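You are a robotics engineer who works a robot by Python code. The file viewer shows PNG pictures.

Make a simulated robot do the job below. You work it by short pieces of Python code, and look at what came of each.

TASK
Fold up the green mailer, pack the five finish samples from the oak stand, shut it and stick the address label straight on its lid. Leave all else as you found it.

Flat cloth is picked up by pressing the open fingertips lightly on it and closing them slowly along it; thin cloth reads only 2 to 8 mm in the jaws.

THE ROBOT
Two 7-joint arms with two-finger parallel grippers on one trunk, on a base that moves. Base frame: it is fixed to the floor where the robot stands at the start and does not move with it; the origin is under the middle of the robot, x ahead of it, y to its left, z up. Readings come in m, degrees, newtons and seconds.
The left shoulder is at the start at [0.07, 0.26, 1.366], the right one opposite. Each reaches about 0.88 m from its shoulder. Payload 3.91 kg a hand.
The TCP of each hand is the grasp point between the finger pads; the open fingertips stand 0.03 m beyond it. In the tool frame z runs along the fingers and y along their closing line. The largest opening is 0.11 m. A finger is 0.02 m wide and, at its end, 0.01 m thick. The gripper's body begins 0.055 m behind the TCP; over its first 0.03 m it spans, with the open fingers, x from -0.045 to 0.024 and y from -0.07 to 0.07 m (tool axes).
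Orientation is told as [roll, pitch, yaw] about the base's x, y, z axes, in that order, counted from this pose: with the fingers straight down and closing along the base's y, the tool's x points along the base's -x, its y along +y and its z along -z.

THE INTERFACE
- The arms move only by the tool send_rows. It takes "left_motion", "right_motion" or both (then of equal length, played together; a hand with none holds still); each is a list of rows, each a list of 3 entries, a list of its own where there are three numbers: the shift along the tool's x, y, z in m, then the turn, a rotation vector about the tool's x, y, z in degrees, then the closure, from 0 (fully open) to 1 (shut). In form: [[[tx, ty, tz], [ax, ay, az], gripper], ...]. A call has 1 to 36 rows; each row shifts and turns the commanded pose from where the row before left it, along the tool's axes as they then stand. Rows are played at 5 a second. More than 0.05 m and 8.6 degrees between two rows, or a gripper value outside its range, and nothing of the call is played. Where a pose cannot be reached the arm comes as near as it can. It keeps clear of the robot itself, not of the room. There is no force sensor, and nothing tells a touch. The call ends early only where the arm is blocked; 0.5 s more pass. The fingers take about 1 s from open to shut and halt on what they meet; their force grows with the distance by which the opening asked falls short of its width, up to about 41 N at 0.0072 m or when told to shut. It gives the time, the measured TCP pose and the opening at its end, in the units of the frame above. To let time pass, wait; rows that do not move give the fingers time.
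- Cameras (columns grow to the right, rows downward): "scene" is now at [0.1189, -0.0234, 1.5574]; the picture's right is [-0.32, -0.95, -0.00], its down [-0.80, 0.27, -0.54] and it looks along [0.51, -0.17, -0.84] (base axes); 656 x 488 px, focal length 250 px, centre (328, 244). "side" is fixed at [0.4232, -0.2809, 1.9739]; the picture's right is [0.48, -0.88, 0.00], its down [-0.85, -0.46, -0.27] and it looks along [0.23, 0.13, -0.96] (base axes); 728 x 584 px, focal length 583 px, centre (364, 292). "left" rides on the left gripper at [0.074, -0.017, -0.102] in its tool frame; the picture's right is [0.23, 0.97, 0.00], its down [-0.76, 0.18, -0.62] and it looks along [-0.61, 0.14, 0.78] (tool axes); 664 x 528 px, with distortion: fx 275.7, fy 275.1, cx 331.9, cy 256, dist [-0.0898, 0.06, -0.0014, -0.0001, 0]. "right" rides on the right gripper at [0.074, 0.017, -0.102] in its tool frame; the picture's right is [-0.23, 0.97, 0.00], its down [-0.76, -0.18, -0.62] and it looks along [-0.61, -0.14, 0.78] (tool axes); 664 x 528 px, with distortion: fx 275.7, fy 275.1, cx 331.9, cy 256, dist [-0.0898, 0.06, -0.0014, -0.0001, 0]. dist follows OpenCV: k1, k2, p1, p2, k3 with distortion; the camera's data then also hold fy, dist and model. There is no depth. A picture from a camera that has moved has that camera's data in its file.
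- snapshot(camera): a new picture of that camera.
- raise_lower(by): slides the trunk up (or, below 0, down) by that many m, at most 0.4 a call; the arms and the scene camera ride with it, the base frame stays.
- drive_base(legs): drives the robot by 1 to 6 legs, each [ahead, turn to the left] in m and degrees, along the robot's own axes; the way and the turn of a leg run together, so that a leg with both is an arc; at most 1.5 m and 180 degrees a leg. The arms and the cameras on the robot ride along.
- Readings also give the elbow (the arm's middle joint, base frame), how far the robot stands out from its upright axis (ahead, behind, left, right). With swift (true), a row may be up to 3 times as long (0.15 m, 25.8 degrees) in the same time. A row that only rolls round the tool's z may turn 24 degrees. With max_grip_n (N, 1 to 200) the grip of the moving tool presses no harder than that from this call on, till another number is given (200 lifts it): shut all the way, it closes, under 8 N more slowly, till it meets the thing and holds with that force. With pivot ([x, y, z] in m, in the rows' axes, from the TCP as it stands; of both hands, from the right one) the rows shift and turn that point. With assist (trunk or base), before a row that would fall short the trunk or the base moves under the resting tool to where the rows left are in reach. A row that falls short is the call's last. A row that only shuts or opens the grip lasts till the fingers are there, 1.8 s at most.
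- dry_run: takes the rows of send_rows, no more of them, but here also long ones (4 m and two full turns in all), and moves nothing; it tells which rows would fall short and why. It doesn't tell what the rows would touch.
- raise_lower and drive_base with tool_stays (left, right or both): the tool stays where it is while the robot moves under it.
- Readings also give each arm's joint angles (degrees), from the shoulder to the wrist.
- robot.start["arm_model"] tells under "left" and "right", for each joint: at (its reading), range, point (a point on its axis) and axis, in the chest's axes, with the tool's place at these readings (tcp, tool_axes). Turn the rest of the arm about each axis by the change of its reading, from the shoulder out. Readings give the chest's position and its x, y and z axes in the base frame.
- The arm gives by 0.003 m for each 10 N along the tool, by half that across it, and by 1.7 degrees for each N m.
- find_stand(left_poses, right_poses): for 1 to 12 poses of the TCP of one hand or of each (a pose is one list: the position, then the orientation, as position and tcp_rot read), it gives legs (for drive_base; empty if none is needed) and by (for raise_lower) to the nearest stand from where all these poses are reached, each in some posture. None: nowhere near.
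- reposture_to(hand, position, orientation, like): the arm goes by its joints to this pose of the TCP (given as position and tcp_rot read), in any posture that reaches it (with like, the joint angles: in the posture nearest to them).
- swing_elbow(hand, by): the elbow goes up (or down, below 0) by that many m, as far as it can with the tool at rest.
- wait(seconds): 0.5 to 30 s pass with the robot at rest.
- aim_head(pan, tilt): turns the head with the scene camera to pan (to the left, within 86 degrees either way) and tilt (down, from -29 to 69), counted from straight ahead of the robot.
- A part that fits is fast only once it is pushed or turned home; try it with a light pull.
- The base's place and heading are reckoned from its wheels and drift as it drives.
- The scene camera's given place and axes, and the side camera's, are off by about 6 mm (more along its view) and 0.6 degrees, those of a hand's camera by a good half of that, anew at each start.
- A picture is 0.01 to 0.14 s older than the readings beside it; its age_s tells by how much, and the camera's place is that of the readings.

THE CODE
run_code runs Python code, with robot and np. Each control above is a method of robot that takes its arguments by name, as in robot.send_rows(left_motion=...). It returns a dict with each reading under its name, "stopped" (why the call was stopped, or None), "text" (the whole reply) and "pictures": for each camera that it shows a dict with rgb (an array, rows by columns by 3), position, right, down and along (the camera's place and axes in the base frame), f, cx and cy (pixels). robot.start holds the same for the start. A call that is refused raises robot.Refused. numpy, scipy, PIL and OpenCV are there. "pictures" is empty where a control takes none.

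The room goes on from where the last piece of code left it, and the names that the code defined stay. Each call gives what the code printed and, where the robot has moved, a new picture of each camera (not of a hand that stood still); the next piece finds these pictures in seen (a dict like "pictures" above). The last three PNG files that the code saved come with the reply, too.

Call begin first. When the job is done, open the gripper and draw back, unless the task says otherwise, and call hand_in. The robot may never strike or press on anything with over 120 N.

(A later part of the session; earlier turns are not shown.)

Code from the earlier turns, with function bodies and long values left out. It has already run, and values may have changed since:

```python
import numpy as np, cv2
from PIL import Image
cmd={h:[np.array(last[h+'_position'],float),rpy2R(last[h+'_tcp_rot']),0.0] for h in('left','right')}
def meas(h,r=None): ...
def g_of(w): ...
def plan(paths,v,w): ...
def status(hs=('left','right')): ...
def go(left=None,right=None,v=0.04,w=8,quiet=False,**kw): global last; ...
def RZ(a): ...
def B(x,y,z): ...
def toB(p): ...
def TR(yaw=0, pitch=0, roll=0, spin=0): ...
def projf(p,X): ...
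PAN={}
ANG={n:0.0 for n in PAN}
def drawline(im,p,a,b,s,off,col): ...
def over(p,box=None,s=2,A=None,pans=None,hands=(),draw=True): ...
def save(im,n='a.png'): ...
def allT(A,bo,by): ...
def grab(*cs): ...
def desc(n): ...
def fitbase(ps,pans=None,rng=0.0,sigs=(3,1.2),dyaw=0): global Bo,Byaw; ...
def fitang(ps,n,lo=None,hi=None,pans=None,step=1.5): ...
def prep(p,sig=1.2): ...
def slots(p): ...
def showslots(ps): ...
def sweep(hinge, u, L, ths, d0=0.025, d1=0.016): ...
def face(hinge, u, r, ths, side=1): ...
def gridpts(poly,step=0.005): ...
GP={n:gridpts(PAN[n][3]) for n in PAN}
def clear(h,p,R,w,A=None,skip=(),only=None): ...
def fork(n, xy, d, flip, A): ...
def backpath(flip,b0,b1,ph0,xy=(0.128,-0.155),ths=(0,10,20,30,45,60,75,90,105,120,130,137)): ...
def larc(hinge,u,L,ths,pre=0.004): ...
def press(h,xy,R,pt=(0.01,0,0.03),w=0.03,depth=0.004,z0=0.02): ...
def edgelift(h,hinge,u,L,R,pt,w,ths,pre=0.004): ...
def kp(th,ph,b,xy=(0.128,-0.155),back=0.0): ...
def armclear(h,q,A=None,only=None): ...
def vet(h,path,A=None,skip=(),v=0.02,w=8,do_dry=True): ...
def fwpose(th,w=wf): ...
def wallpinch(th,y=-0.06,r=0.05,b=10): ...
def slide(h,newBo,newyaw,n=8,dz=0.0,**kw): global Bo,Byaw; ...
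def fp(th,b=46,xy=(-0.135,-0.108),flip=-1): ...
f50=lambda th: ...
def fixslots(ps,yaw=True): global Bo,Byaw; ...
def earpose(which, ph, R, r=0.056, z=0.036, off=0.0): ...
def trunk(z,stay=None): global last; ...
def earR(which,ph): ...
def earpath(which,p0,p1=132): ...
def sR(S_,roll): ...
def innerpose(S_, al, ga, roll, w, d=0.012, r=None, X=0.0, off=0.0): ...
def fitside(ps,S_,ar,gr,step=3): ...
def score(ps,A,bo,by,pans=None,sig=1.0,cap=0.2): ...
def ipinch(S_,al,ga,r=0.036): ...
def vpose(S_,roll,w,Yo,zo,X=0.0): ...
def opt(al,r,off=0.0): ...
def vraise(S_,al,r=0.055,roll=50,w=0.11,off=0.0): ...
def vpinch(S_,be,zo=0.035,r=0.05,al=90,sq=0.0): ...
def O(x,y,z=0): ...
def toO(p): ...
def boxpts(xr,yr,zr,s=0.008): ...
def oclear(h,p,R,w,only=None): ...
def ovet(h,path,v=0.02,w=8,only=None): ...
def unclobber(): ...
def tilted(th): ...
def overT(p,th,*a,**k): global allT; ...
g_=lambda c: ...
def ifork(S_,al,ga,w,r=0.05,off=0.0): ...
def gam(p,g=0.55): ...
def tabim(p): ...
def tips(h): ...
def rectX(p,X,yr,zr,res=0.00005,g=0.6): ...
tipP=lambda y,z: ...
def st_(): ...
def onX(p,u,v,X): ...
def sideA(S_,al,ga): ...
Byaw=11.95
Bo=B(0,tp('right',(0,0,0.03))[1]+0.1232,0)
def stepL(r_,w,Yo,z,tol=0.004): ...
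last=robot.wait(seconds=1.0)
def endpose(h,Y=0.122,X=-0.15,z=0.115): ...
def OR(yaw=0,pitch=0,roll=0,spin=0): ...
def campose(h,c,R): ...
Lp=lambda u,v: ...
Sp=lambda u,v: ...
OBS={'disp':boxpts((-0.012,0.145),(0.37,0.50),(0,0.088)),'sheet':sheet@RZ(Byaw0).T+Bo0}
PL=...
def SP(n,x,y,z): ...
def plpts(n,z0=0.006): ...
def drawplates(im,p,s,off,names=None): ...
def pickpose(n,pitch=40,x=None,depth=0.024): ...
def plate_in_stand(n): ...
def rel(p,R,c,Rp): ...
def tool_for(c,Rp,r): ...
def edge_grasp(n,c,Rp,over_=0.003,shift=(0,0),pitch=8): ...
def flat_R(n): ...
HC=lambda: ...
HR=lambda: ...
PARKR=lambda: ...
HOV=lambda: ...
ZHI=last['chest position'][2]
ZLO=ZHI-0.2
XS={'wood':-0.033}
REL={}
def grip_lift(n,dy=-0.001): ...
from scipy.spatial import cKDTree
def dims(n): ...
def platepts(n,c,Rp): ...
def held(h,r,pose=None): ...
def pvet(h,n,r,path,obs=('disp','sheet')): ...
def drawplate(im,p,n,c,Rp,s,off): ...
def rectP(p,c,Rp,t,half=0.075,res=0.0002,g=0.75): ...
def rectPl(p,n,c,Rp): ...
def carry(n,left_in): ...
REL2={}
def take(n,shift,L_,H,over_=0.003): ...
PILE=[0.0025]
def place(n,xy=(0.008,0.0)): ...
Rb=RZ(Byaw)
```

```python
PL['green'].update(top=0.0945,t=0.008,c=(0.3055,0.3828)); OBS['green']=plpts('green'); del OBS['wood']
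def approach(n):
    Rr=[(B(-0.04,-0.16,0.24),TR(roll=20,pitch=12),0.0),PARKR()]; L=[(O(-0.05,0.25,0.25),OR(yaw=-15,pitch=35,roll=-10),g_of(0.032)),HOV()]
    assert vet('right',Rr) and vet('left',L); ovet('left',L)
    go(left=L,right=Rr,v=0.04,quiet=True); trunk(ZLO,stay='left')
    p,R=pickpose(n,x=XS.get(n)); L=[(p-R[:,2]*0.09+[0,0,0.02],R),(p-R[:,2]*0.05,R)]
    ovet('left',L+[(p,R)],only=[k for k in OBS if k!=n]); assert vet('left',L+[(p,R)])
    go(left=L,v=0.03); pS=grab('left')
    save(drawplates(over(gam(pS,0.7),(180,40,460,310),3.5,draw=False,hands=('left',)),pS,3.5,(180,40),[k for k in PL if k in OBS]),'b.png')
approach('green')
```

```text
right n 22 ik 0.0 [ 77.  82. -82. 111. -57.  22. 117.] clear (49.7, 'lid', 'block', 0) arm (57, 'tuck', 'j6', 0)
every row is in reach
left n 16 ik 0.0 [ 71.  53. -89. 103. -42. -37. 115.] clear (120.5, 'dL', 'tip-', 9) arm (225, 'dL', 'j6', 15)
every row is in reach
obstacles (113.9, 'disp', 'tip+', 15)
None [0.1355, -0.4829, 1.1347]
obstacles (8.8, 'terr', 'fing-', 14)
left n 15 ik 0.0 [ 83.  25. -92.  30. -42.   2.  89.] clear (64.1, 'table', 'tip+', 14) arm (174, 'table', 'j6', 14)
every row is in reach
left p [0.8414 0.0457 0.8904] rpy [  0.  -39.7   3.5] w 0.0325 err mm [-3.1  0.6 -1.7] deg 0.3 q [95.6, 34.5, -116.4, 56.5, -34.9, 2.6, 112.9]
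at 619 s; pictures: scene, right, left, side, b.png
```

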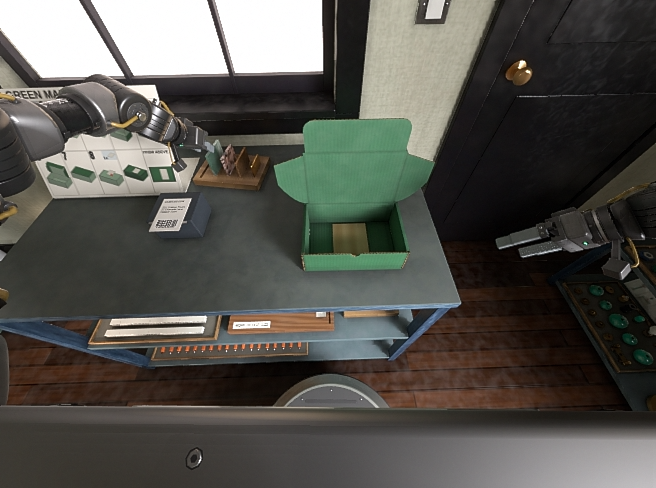

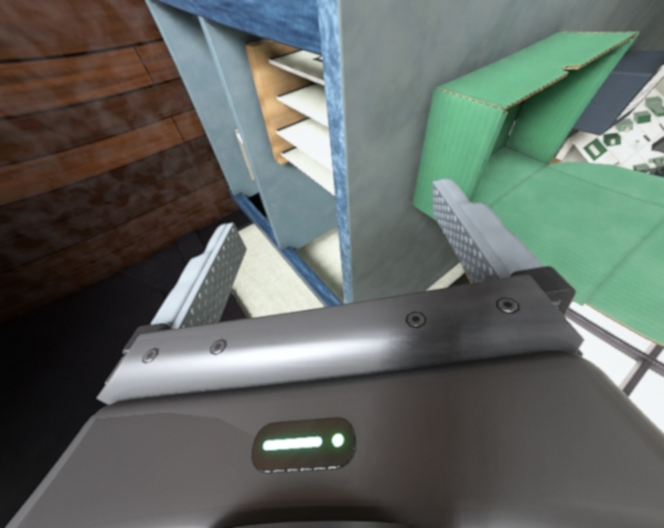

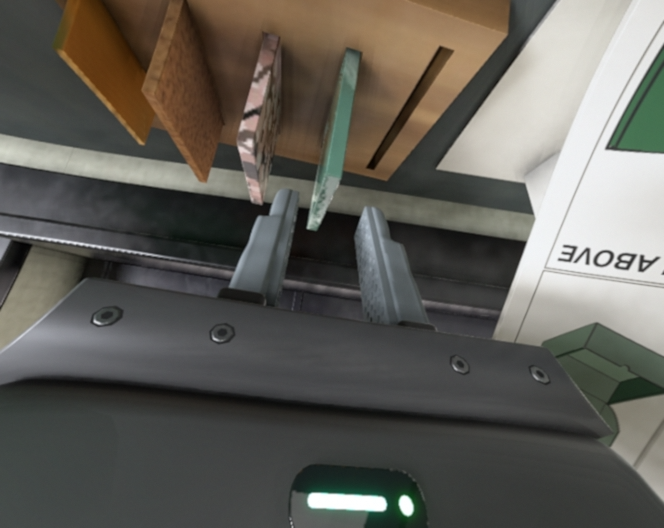

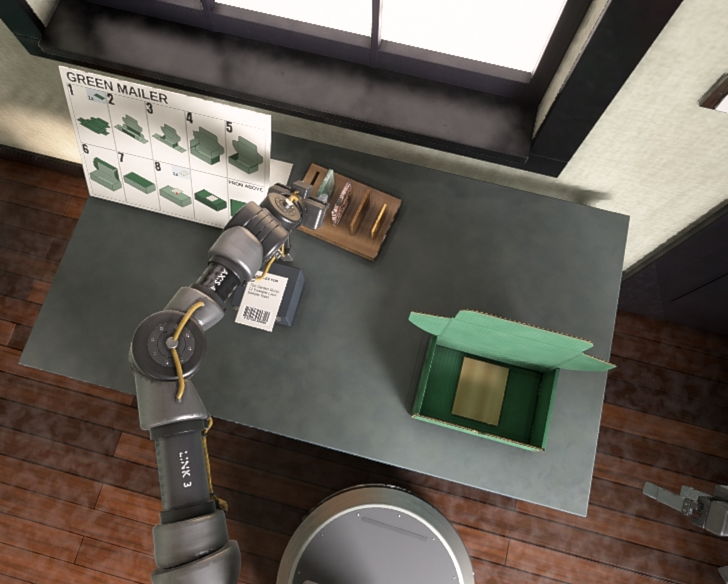

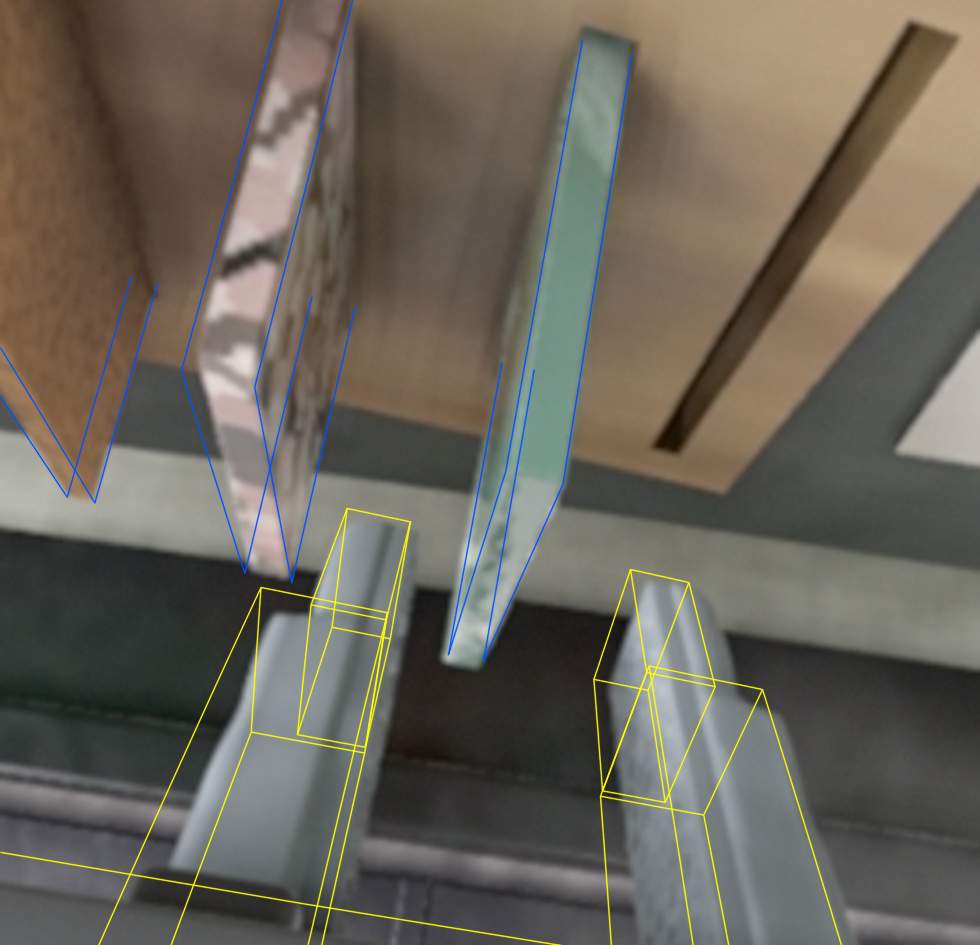

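```python
PL['terr'].update(top=0.0855,c=(0.2985,0.340)); OBS['terr']=plpts('terr')
grip_lift('green',dy=-0.0015); del OBS['green']
carry('green',['terr','cork','brass'])
```

```text
left p [0.8747 0.0468 0.8539] rpy [ -0.2 -39.8   3.5] w 0.0079 err mm [-1.9  1.2  0.1] deg 0.3 q [88.7, 25.4, -116.9, 36.8, -31.5, 11.2, 109.5]
left p [0.8743 0.0465 0.899 ] rpy [  0.1 -39.8   3.5] w 0.0078 err mm [-2.3  0.9  0.2] deg 0.2 q [93.6, 27.2, -115.9, 41.3, -36.0, 10.0, 109.6]
plate clearance 31.9 5 15
obstacles (43.4, 'sheet', 'body', 0)
left n 15 ik 0.0 [101.  53. -91. 111. -69. -22. 138.] clear (126.6, 'table', 'tip+', 0) arm (213, 'dL', 'j6', 10)
every row is in reach
None [0.1359, -0.4829, 1.3347]
plate clearance 72.8 0 23
left n 23 ik 0.0 [ 36.  23. -78. 117.   5. -61. 105.] clear (110.3, 'dL', 'tip+', 15) arm (197, 'oL', 'j6', 22)
every row is in reach
left p [ 0.5979 -0.42    0.9823] rpy [-52.3 -26.8  42.5] w 0.0078 err mm [-2.3  1.2  1.4] deg 0.3 q [62.7, 21.9, -110.9, 118.0, 14.1, -62.6, 129.8]
right n 17 ik 0.0 [ 67.  45. -89. 104. -37.  13.  53.] clear (55.1, 'lid', 'fing-', 16) arm (108, 'tuck', 'j6', 16)
every row is in reach
right p [ 0.6322 -0.5052  1.0036] rpy [ -0.3 -53.  102.4] w 0.11 err mm [0.3 0.6 1.6] deg 0.2 q [76.2, 43.8, -103.6, 104.4, -25.5, 14.7, 57.1]
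at 638 s; pictures: scene, right, left, side, a.png
```

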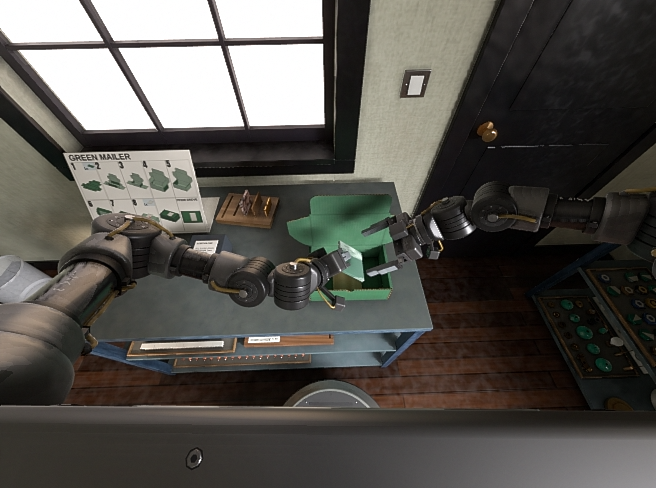

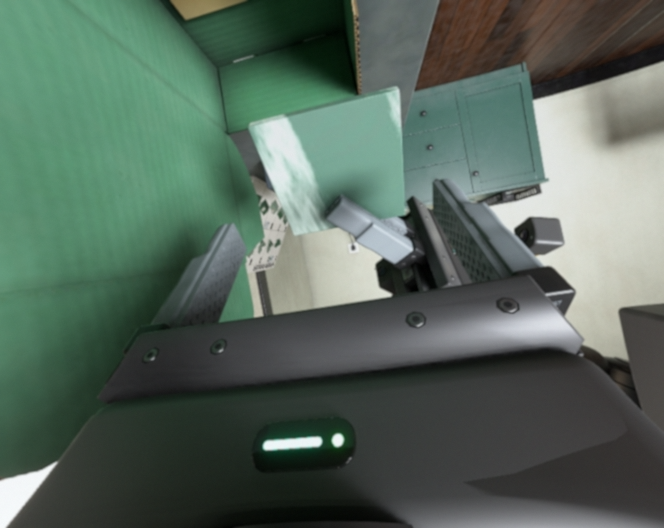

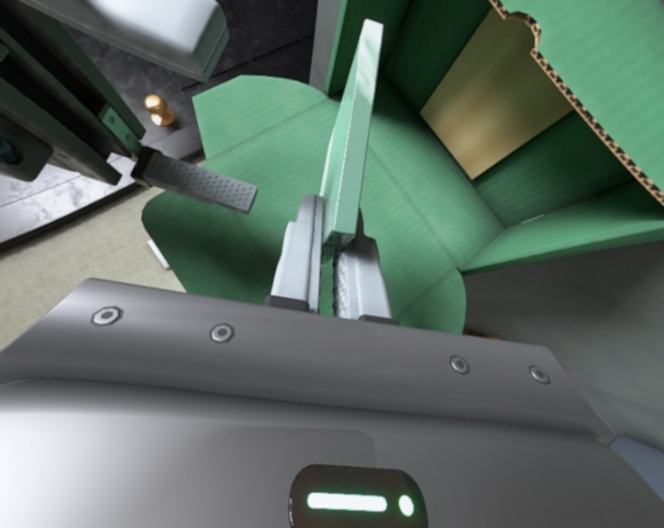

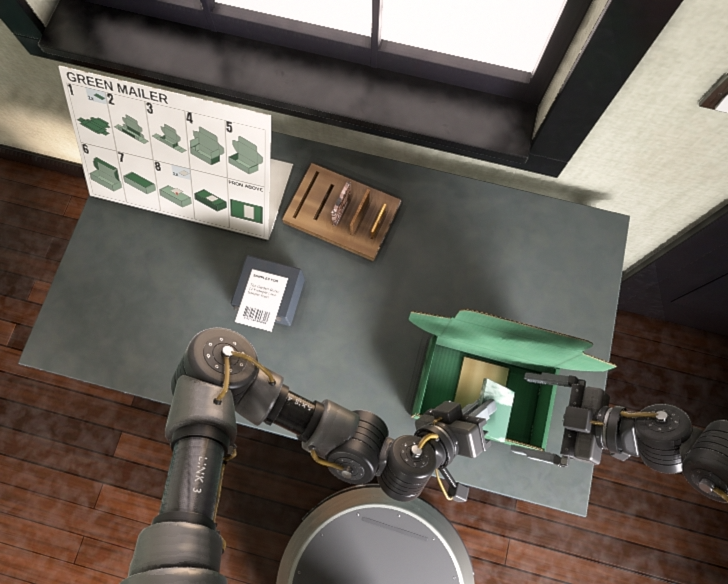

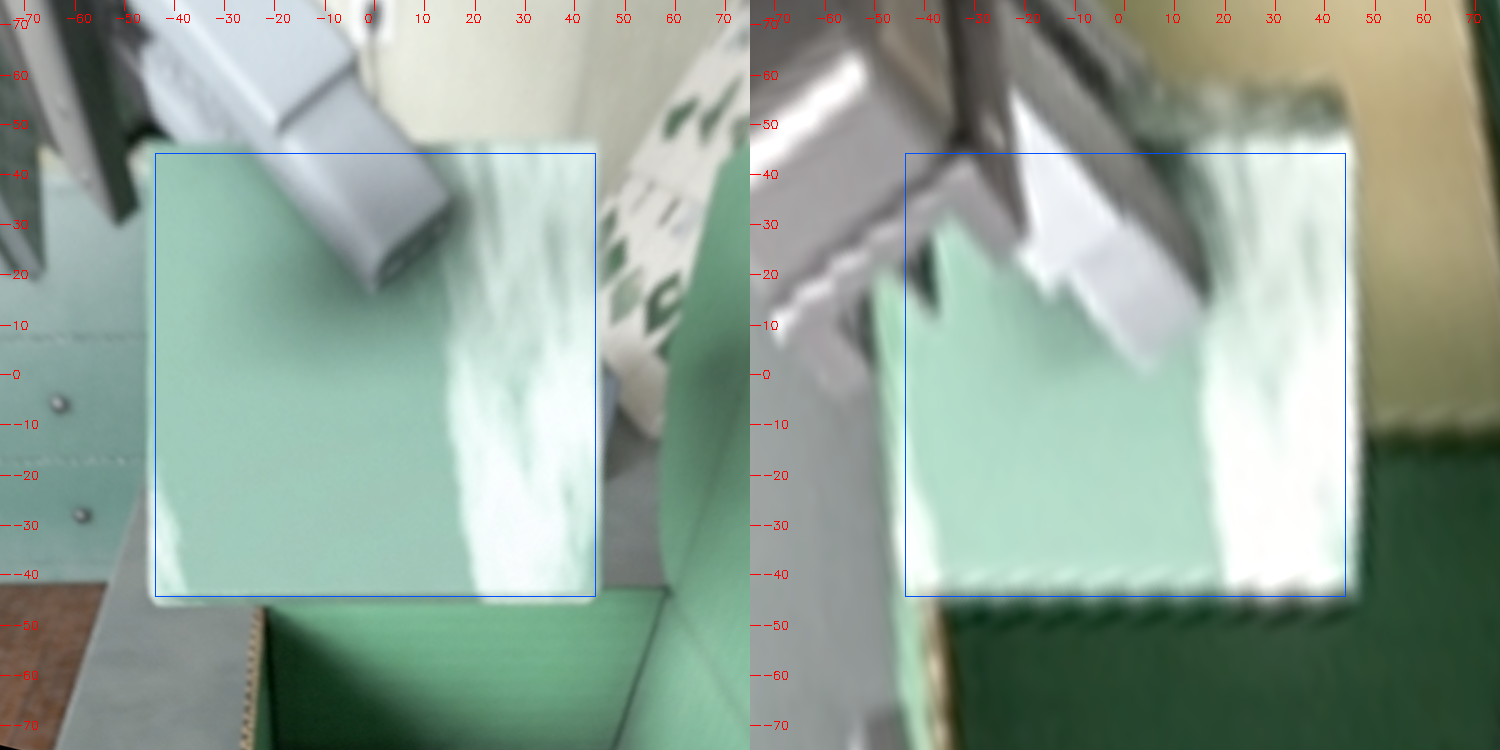

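```python
take('green',(0.0,0.0),0.089,0.089)
import shutil
ims=[np.array(Image.open('a.png'))]
place('green')
```

```text
tip in plate frame [-0.0006  0.0068  0.001 ]
right p [ 0.6191 -0.4617  0.9716] rpy [ -0.  -53.2 101.8] w 0.0896 err mm [ 0.3 -0.6  2. ] deg 0.4 q [71.5, 37.5, -103.0, 101.4, -23.6, 10.0, 56.9]
left n 9 ik 0.0 [  78.   41. -102.  135.  -42.  -43.  136.] clear (112.2, 'F', 'tip+', 0) arm (209, 'oL', 'j6', 0)
every row is in reach
left p [ 0.5273 -0.2923  1.022 ] rpy [-20.  -34.6  -8.2] w 0.0318 err mm [-3.   1.3  1.7] deg 0.5 q [92.0, 36.9, -124.3, 135.3, -24.2, -42.4, 135.5]
plate clearance 27.9 19 20
right n 20 ik 0.0 [ 62.   4. -94.  61. -66. -28. 141.] clear (19.8, 'base', 'tip+', 19) arm (15, 'tuck', 'j5', 19)
every row is in reach
cmd 0.017 plate bottom 0.0181
cmd 0.014 plate bottom 0.0161
cmd 0.011 plate bottom 0.0123
cmd 0.008 plate bottom 0.0117
right p [ 0.664  -0.4378  0.9243] rpy [ 0.1 -8.2 11.9] w 0.1085 err mm [0.4 1.2 4.5] deg 0.3 q [78.3, 6.6, -101.6, 83.2, -73.5, -17.9, 164.7]
at 654 s; pictures: scene, right, left, side, a.png
```

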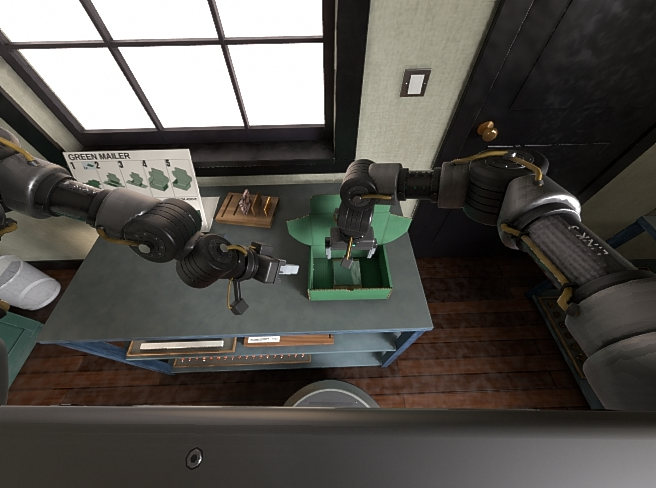

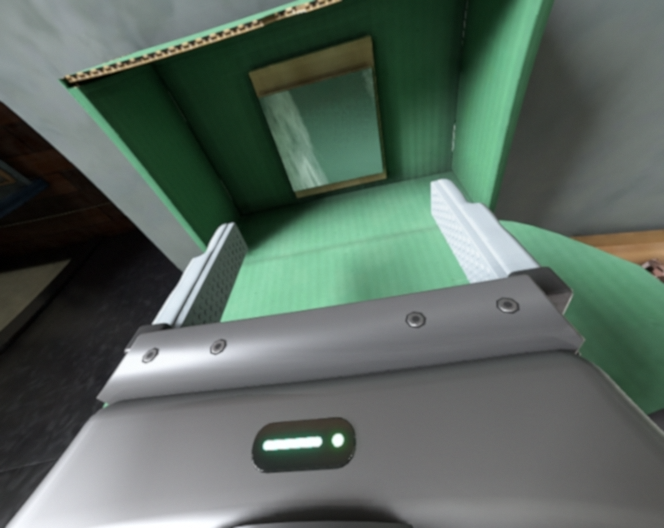

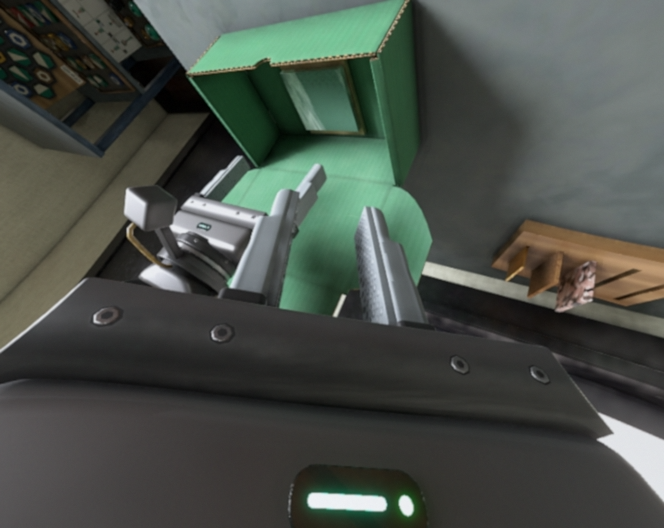

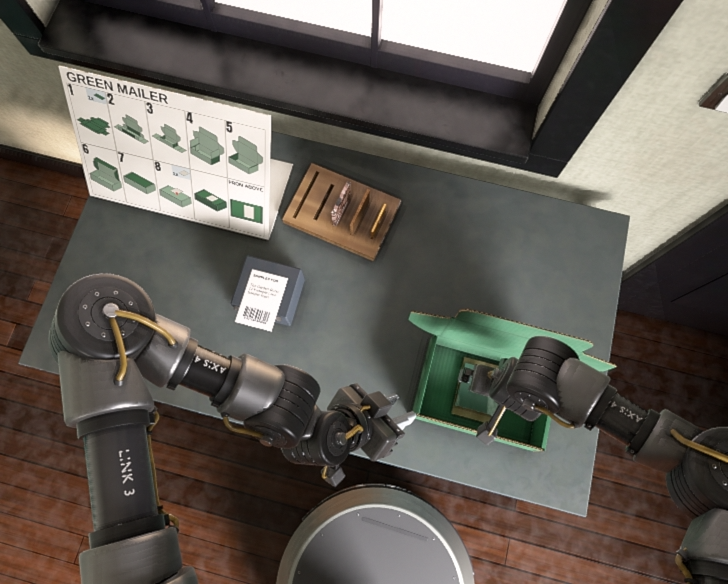

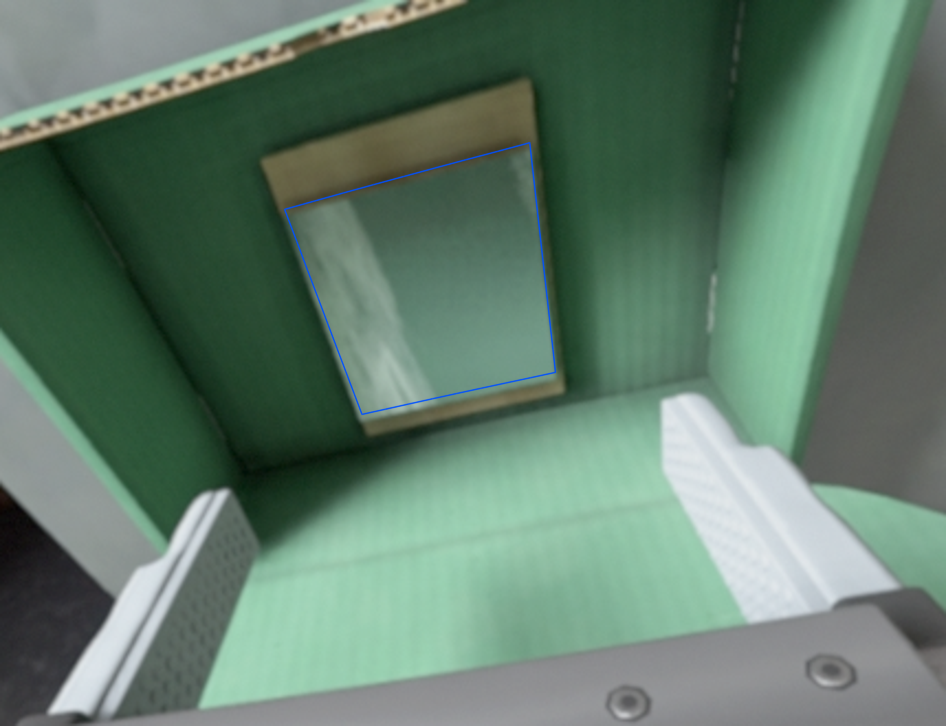

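```python
approach('terr')
```

```text
right n 22 ik 0.0 [ 76.  82. -82. 111. -57.  21. 117.] clear (47.5, 'lid', 'block', 0) arm (57, 'tuck', 'j6', 0)
every row is in reach
left n 16 ik 0.0 [ 70.  53. -88. 103. -41. -37. 114.] clear (120.5, 'dL', 'tip-', 9) arm (225, 'dL', 'j6', 15)
every row is in reach
obstacles (113.9, 'disp', 'tip+', 15)
None [0.136, -0.4841, 1.1373]
obstacles (11.9, 'cork', 'fing-', 14)
left n 15 ik 0.0 [ 81.  26. -90.  39. -42.  -6.  94.] clear (55.1, 'table', 'tip+', 14) arm (165, 'table', 'j6', 14)
every row is in reach
left p [0.8437 0.0011 0.8838] rpy [ -0.  -39.7   3.3] w 0.0318 err mm [-2.8 -0.7  0.7] deg 0.4 q [96.2, 32.3, -118.3, 62.2, -34.2, -2.1, 118.6]
at 663 s; pictures: scene, right, left, side, b.png
```

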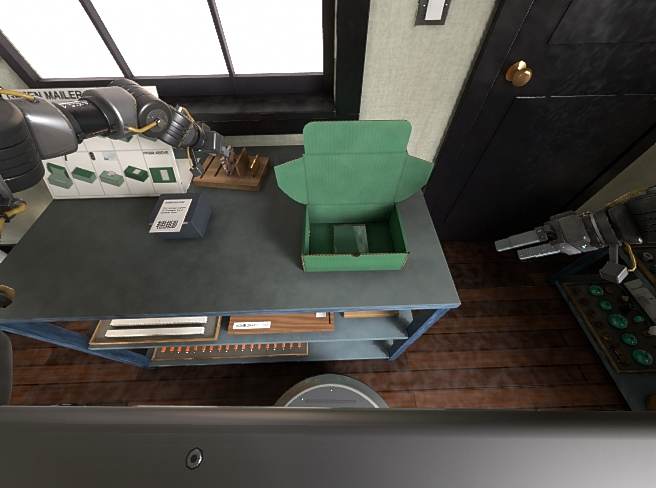

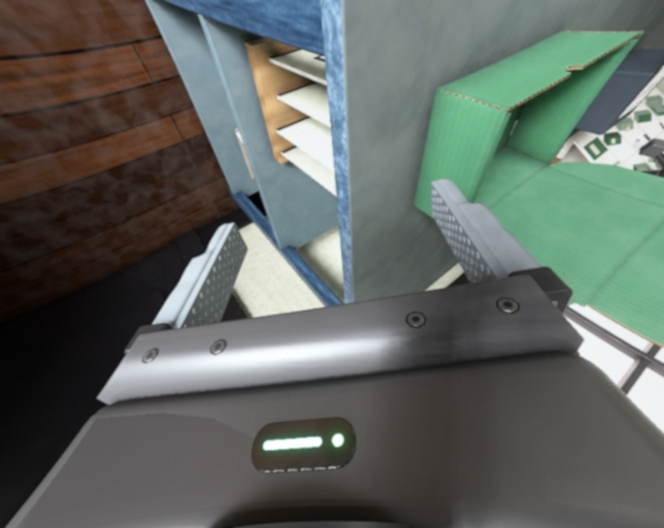

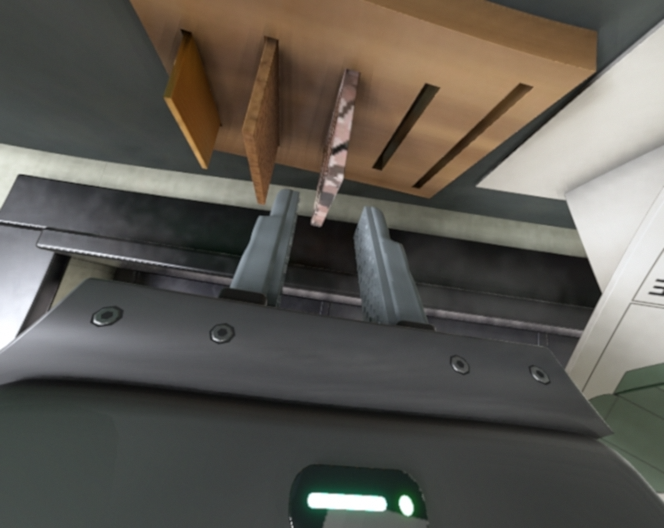

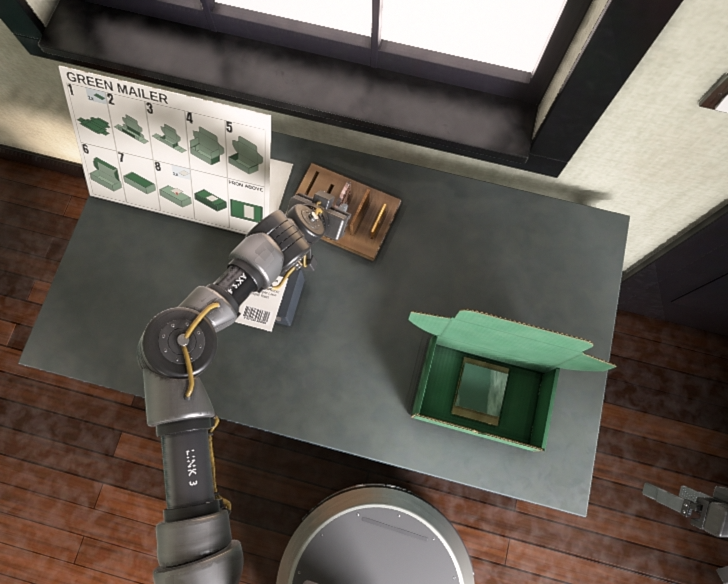

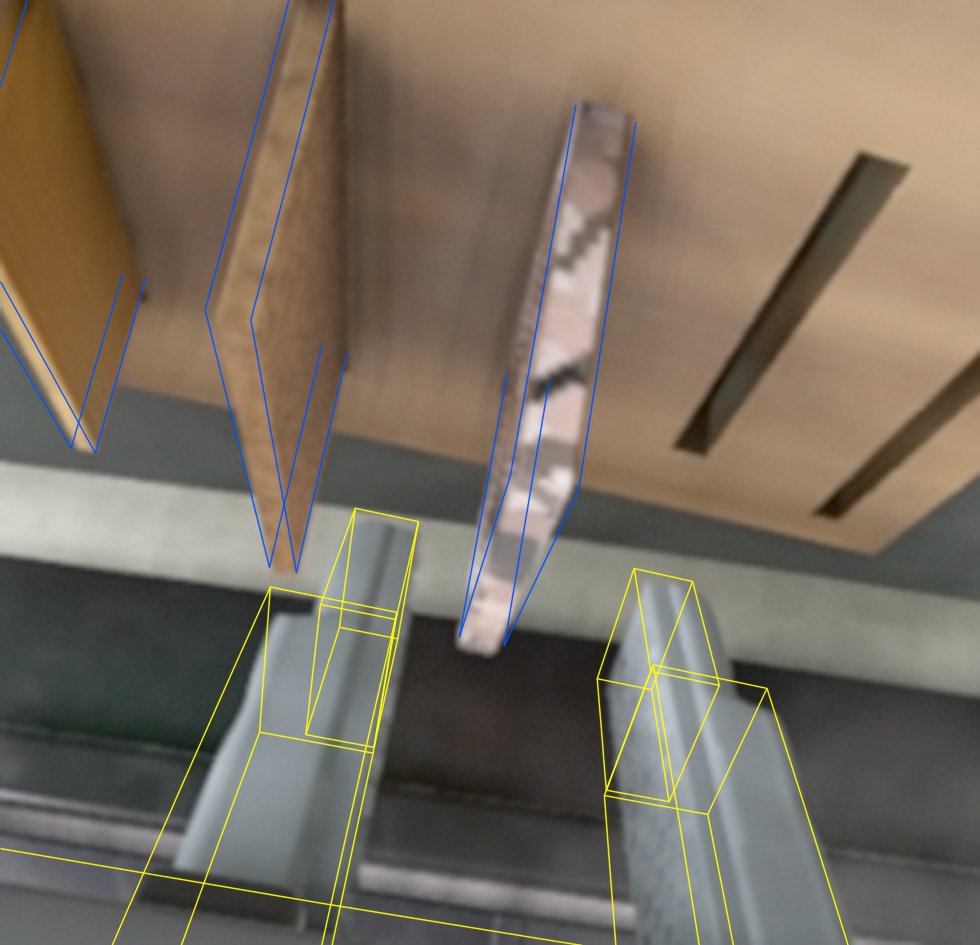

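```python
PL['terr'].update(L=0.079)
grip_lift('terr',dy=-0.0012); del OBS['terr']
carry('terr',['cork','brass'])
```

```text
left p [0.8765 0.0023 0.847 ] rpy [ -0.3 -39.7   3.4] w 0.0075 err mm [-2.2 -0.3  2.2] deg 0.5 q [89.5, 24.7, -118.2, 44.8, -30.9, 5.0, 114.9]
left p [0.8756 0.003  0.8919] rpy [ -0.  -39.6   3.2] w 0.0075 err mm [-3.1  0.4  2.1] deg 0.5 q [94.1, 26.2, -116.6, 48.3, -35.6, 4.6, 114.8]
plate clearance 41.7 0 14
obstacles (50.4, 'cork', 'tip-', 0)
left n 14 ik 0.0 [100.  53. -91. 111. -69. -22. 138.] clear (114.4, 'table', 'tip+', 0) arm (190, 'dL', 'j6', 6)
every row is in reach
None [0.1359, -0.483, 1.3297]
plate clearance 78.7 0 23
left n 23 ik 0.0 [ 37.  23. -78. 118.   4. -62. 106.] clear (110.5, 'dL', 'tip+', 15) arm (196, 'oL', 'j6', 22)
every row is in reach
left p [ 0.5976 -0.4235  0.9831] rpy [-51.9 -26.9  42.3] w 0.0075 err mm [-2.6 -0.5  3.9] deg 0.6 q [63.4, 21.5, -110.8, 118.1, 12.1, -63.1, 131.9]
right n 17 ik 0.0 [ 66.  45. -86. 104. -39.  13.  53.] clear (55.1, 'lid', 'fing-', 16) arm (108, 'tuck', 'j6', 16)
every row is in reach
right p [ 0.6346 -0.506   1.003 ] rpy [ -0.1 -53.2 102. ] w 0.1085 err mm [ 2.7 -0.1  0.8] deg 0.2 q [70.5, 44.7, -93.7, 104.1, -32.6, 13.8, 54.9]
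at 682 s; pictures: scene, right, left, side, a.png
```

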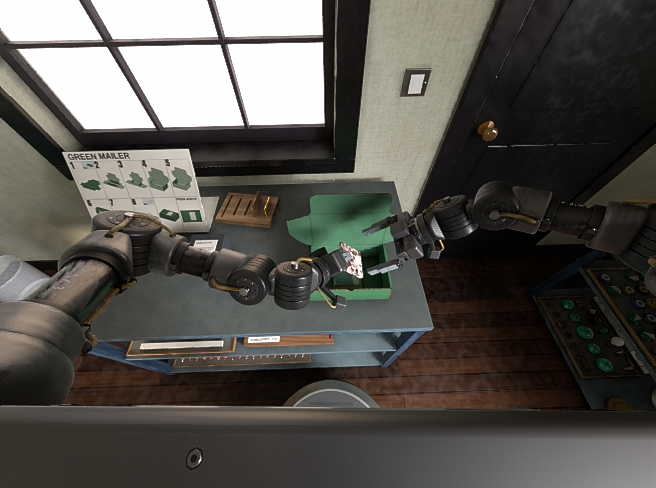

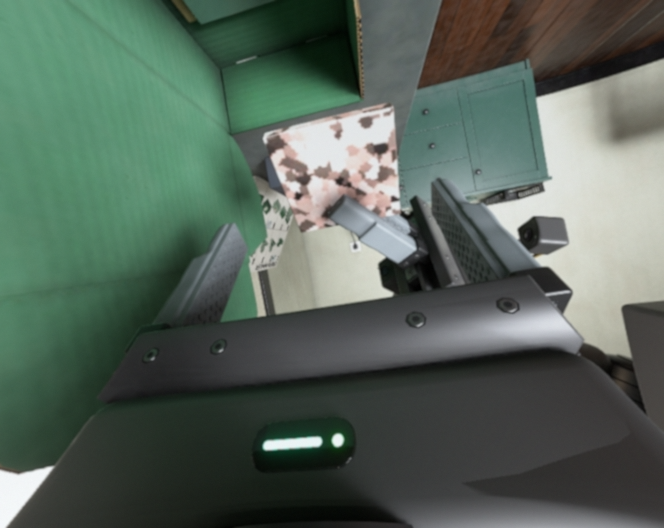

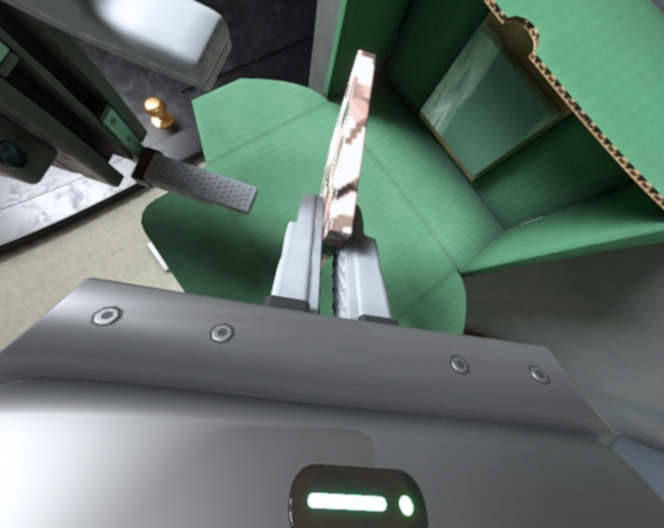

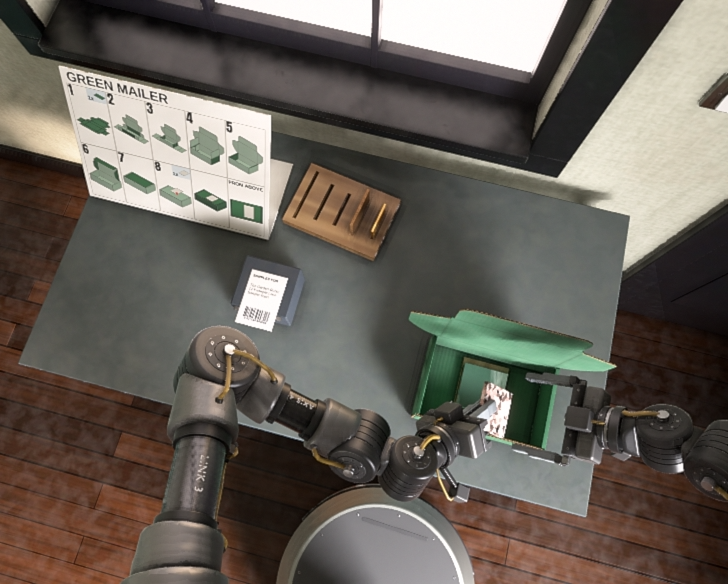

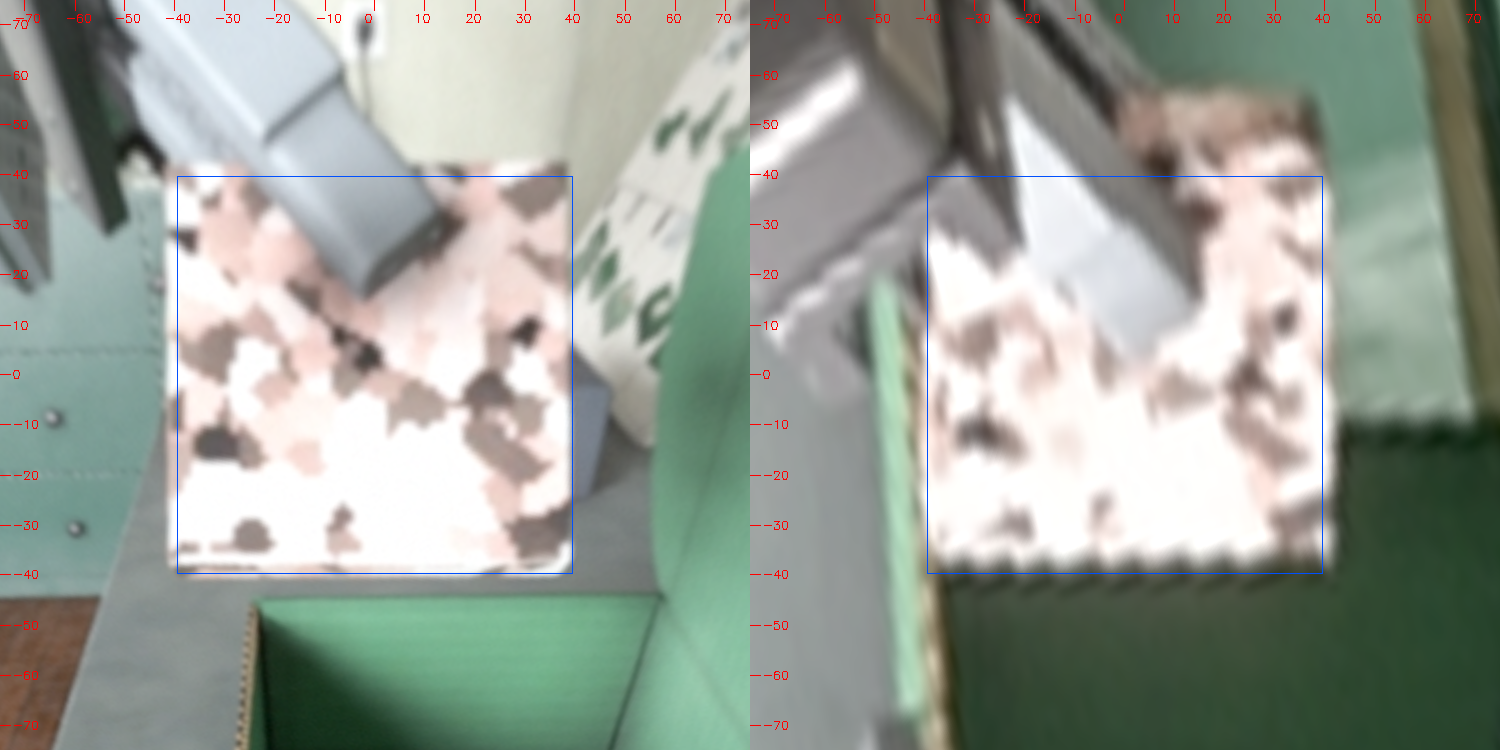

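```python
import inspect
print(PILE, OBS.keys())
status()
```

```text
[0.0025, 0.009, 0.0172] dict_keys(['disp', 'sheet', 'brass', 'cork', 'block'])
left p [ 0.5988 -0.423   0.9819] rpy [-52.  -26.9  42.1] w 0.0075 err mm [-1.4  0.   2.7] deg 0.6 q [63.4, 21.5, -110.9, 118.1, 12.2, -63.0, 131.7]
right p [ 0.6346 -0.506   1.003 ] rpy [ -0.1 -53.2 102. ] w 0.1085 err mm [ 2.7 -0.1  0.8] deg 0.2 q [70.5, 44.7, -93.7, 104.1, -32.6, 13.8, 54.9]
at 682 s; pictures: none, as the robot has not moved
```

```python
take('terr',(-0.0005,0.001),0.080,0.080); place('terr'); print(PILE)
```

```text
tip in plate frame [-0.0007  0.0072  0.0007]
right p [ 0.6193 -0.4619  0.9726] rpy [  0.9 -53.3 100.6] w 0.0795 err mm [1.2 1.4 2.1] deg 0.4 q [66.5, 38.5, -93.7, 101.5, -30.7, 9.0, 55.0]
left n 9 ik 0.0 [  79.   41. -102.  135.  -43.  -42.  137.] clear (110.4, 'F', 'tip+', 0) arm (207, 'oL', 'j6', 0)
every row is in reach
left p [ 0.5304 -0.2918  1.026 ] rpy [-20.  -34.8  -8.5] w 0.0326 err mm [0.1 1.8 5.7] deg 0.6 q [93.5, 37.0, -124.3, 135.6, -24.7, -41.6, 136.4]
plate clearance 33.3 18 19
right n 19 ik 0.0 [ 64.   4. -95.  64. -67. -27. 144.] clear (27.2, 'base', 'tip+', 18) arm (17, 'tuck', 'j5', 18)
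every row is in reach
cmd 0.0252 plate bottom 0.0256
cmd 0.0222 plate bottom 0.0235
cmd 0.0192 plate bottom 0.0232
right p [ 0.6664 -0.4385  0.932 ] rpy [ 0. -8. 12.] w 0.1075 err mm [3.2 0.6 1.5] deg 0.0 q [78.7, 7.1, -99.9, 83.7, -75.2, -17.8, 164.7]
[0.0025, 0.009, 0.0172, 0.025]
at 697 s; pictures: scene, right, left, side, a.png
```

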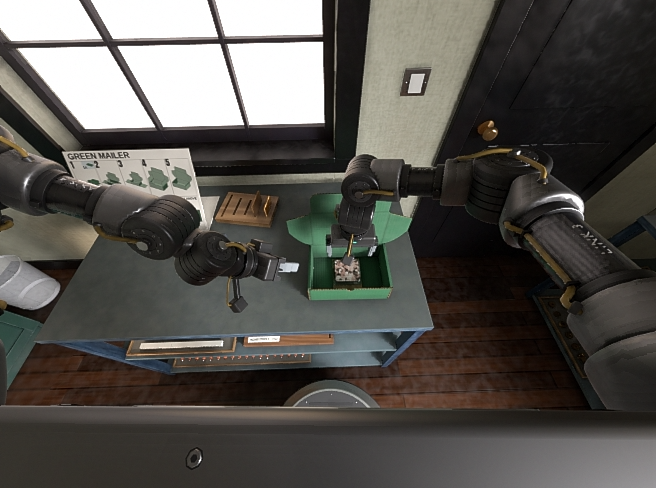

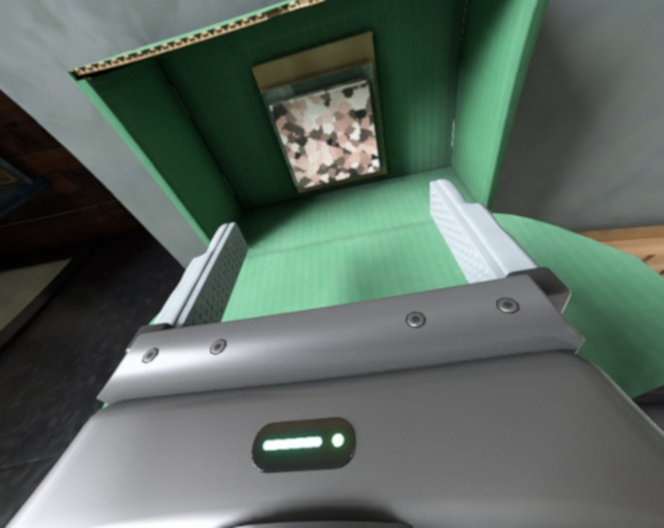

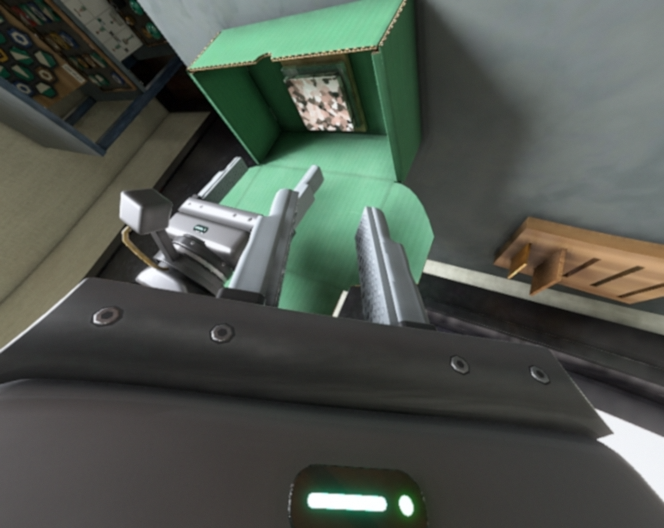

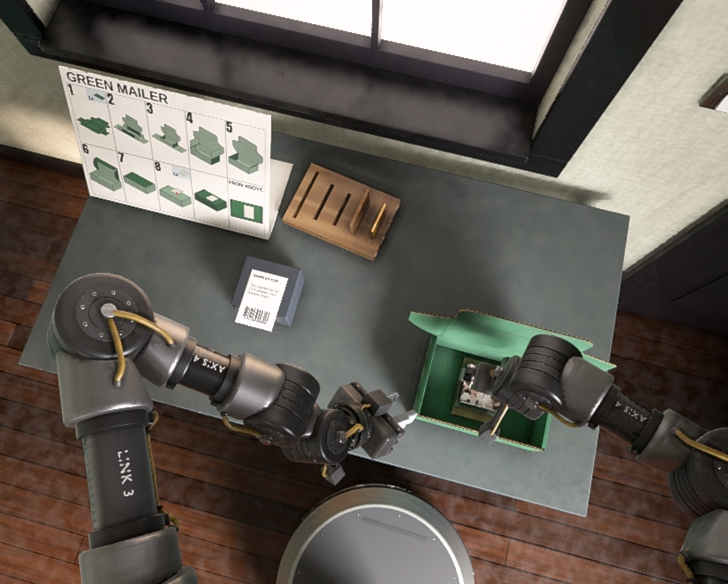

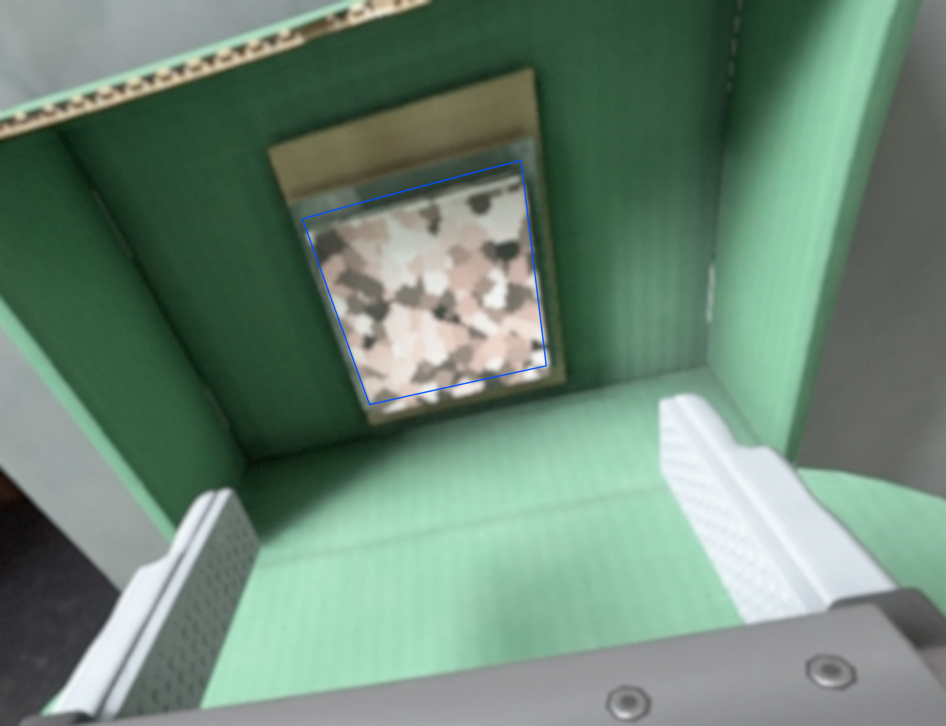

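```python
approach('cork')
```

```text
right n 21 ik 0.0 [ 77.  83. -82. 111. -57.  22. 117.] clear (48.3, 'lid', 'block', 0) arm (62, 'tuck', 'j6', 0)
every row is in reach
left n 16 ik 0.0 [ 71.  53. -88. 104. -42. -37. 115.] clear (120.5, 'dL', 'tip-', 9) arm (225, 'dL', 'j6', 15)
every row is in reach
obstacles (113.9, 'disp', 'tip+', 15)
None [0.1357, -0.4848, 1.1307]
obstacles (11.3, 'brass', 'fing-', 13)
left n 14 ik 0.0 [ 81.  24. -90.  46. -42. -11.  99.] clear (45.6, 'table', 'tip+', 13) arm (133, 'dL', 'j6', 11)
every row is in reach
left p [ 0.8473 -0.0451  0.8736] rpy [  0.2 -39.6   3.4] w 0.0326 err mm [-1.  -1.1  0. ] deg 0.4 q [96.3, 29.3, -117.1, 65.8, -36.5, -7.1, 123.0]
at 706 s; pictures: scene, right, left, side, b.png
```

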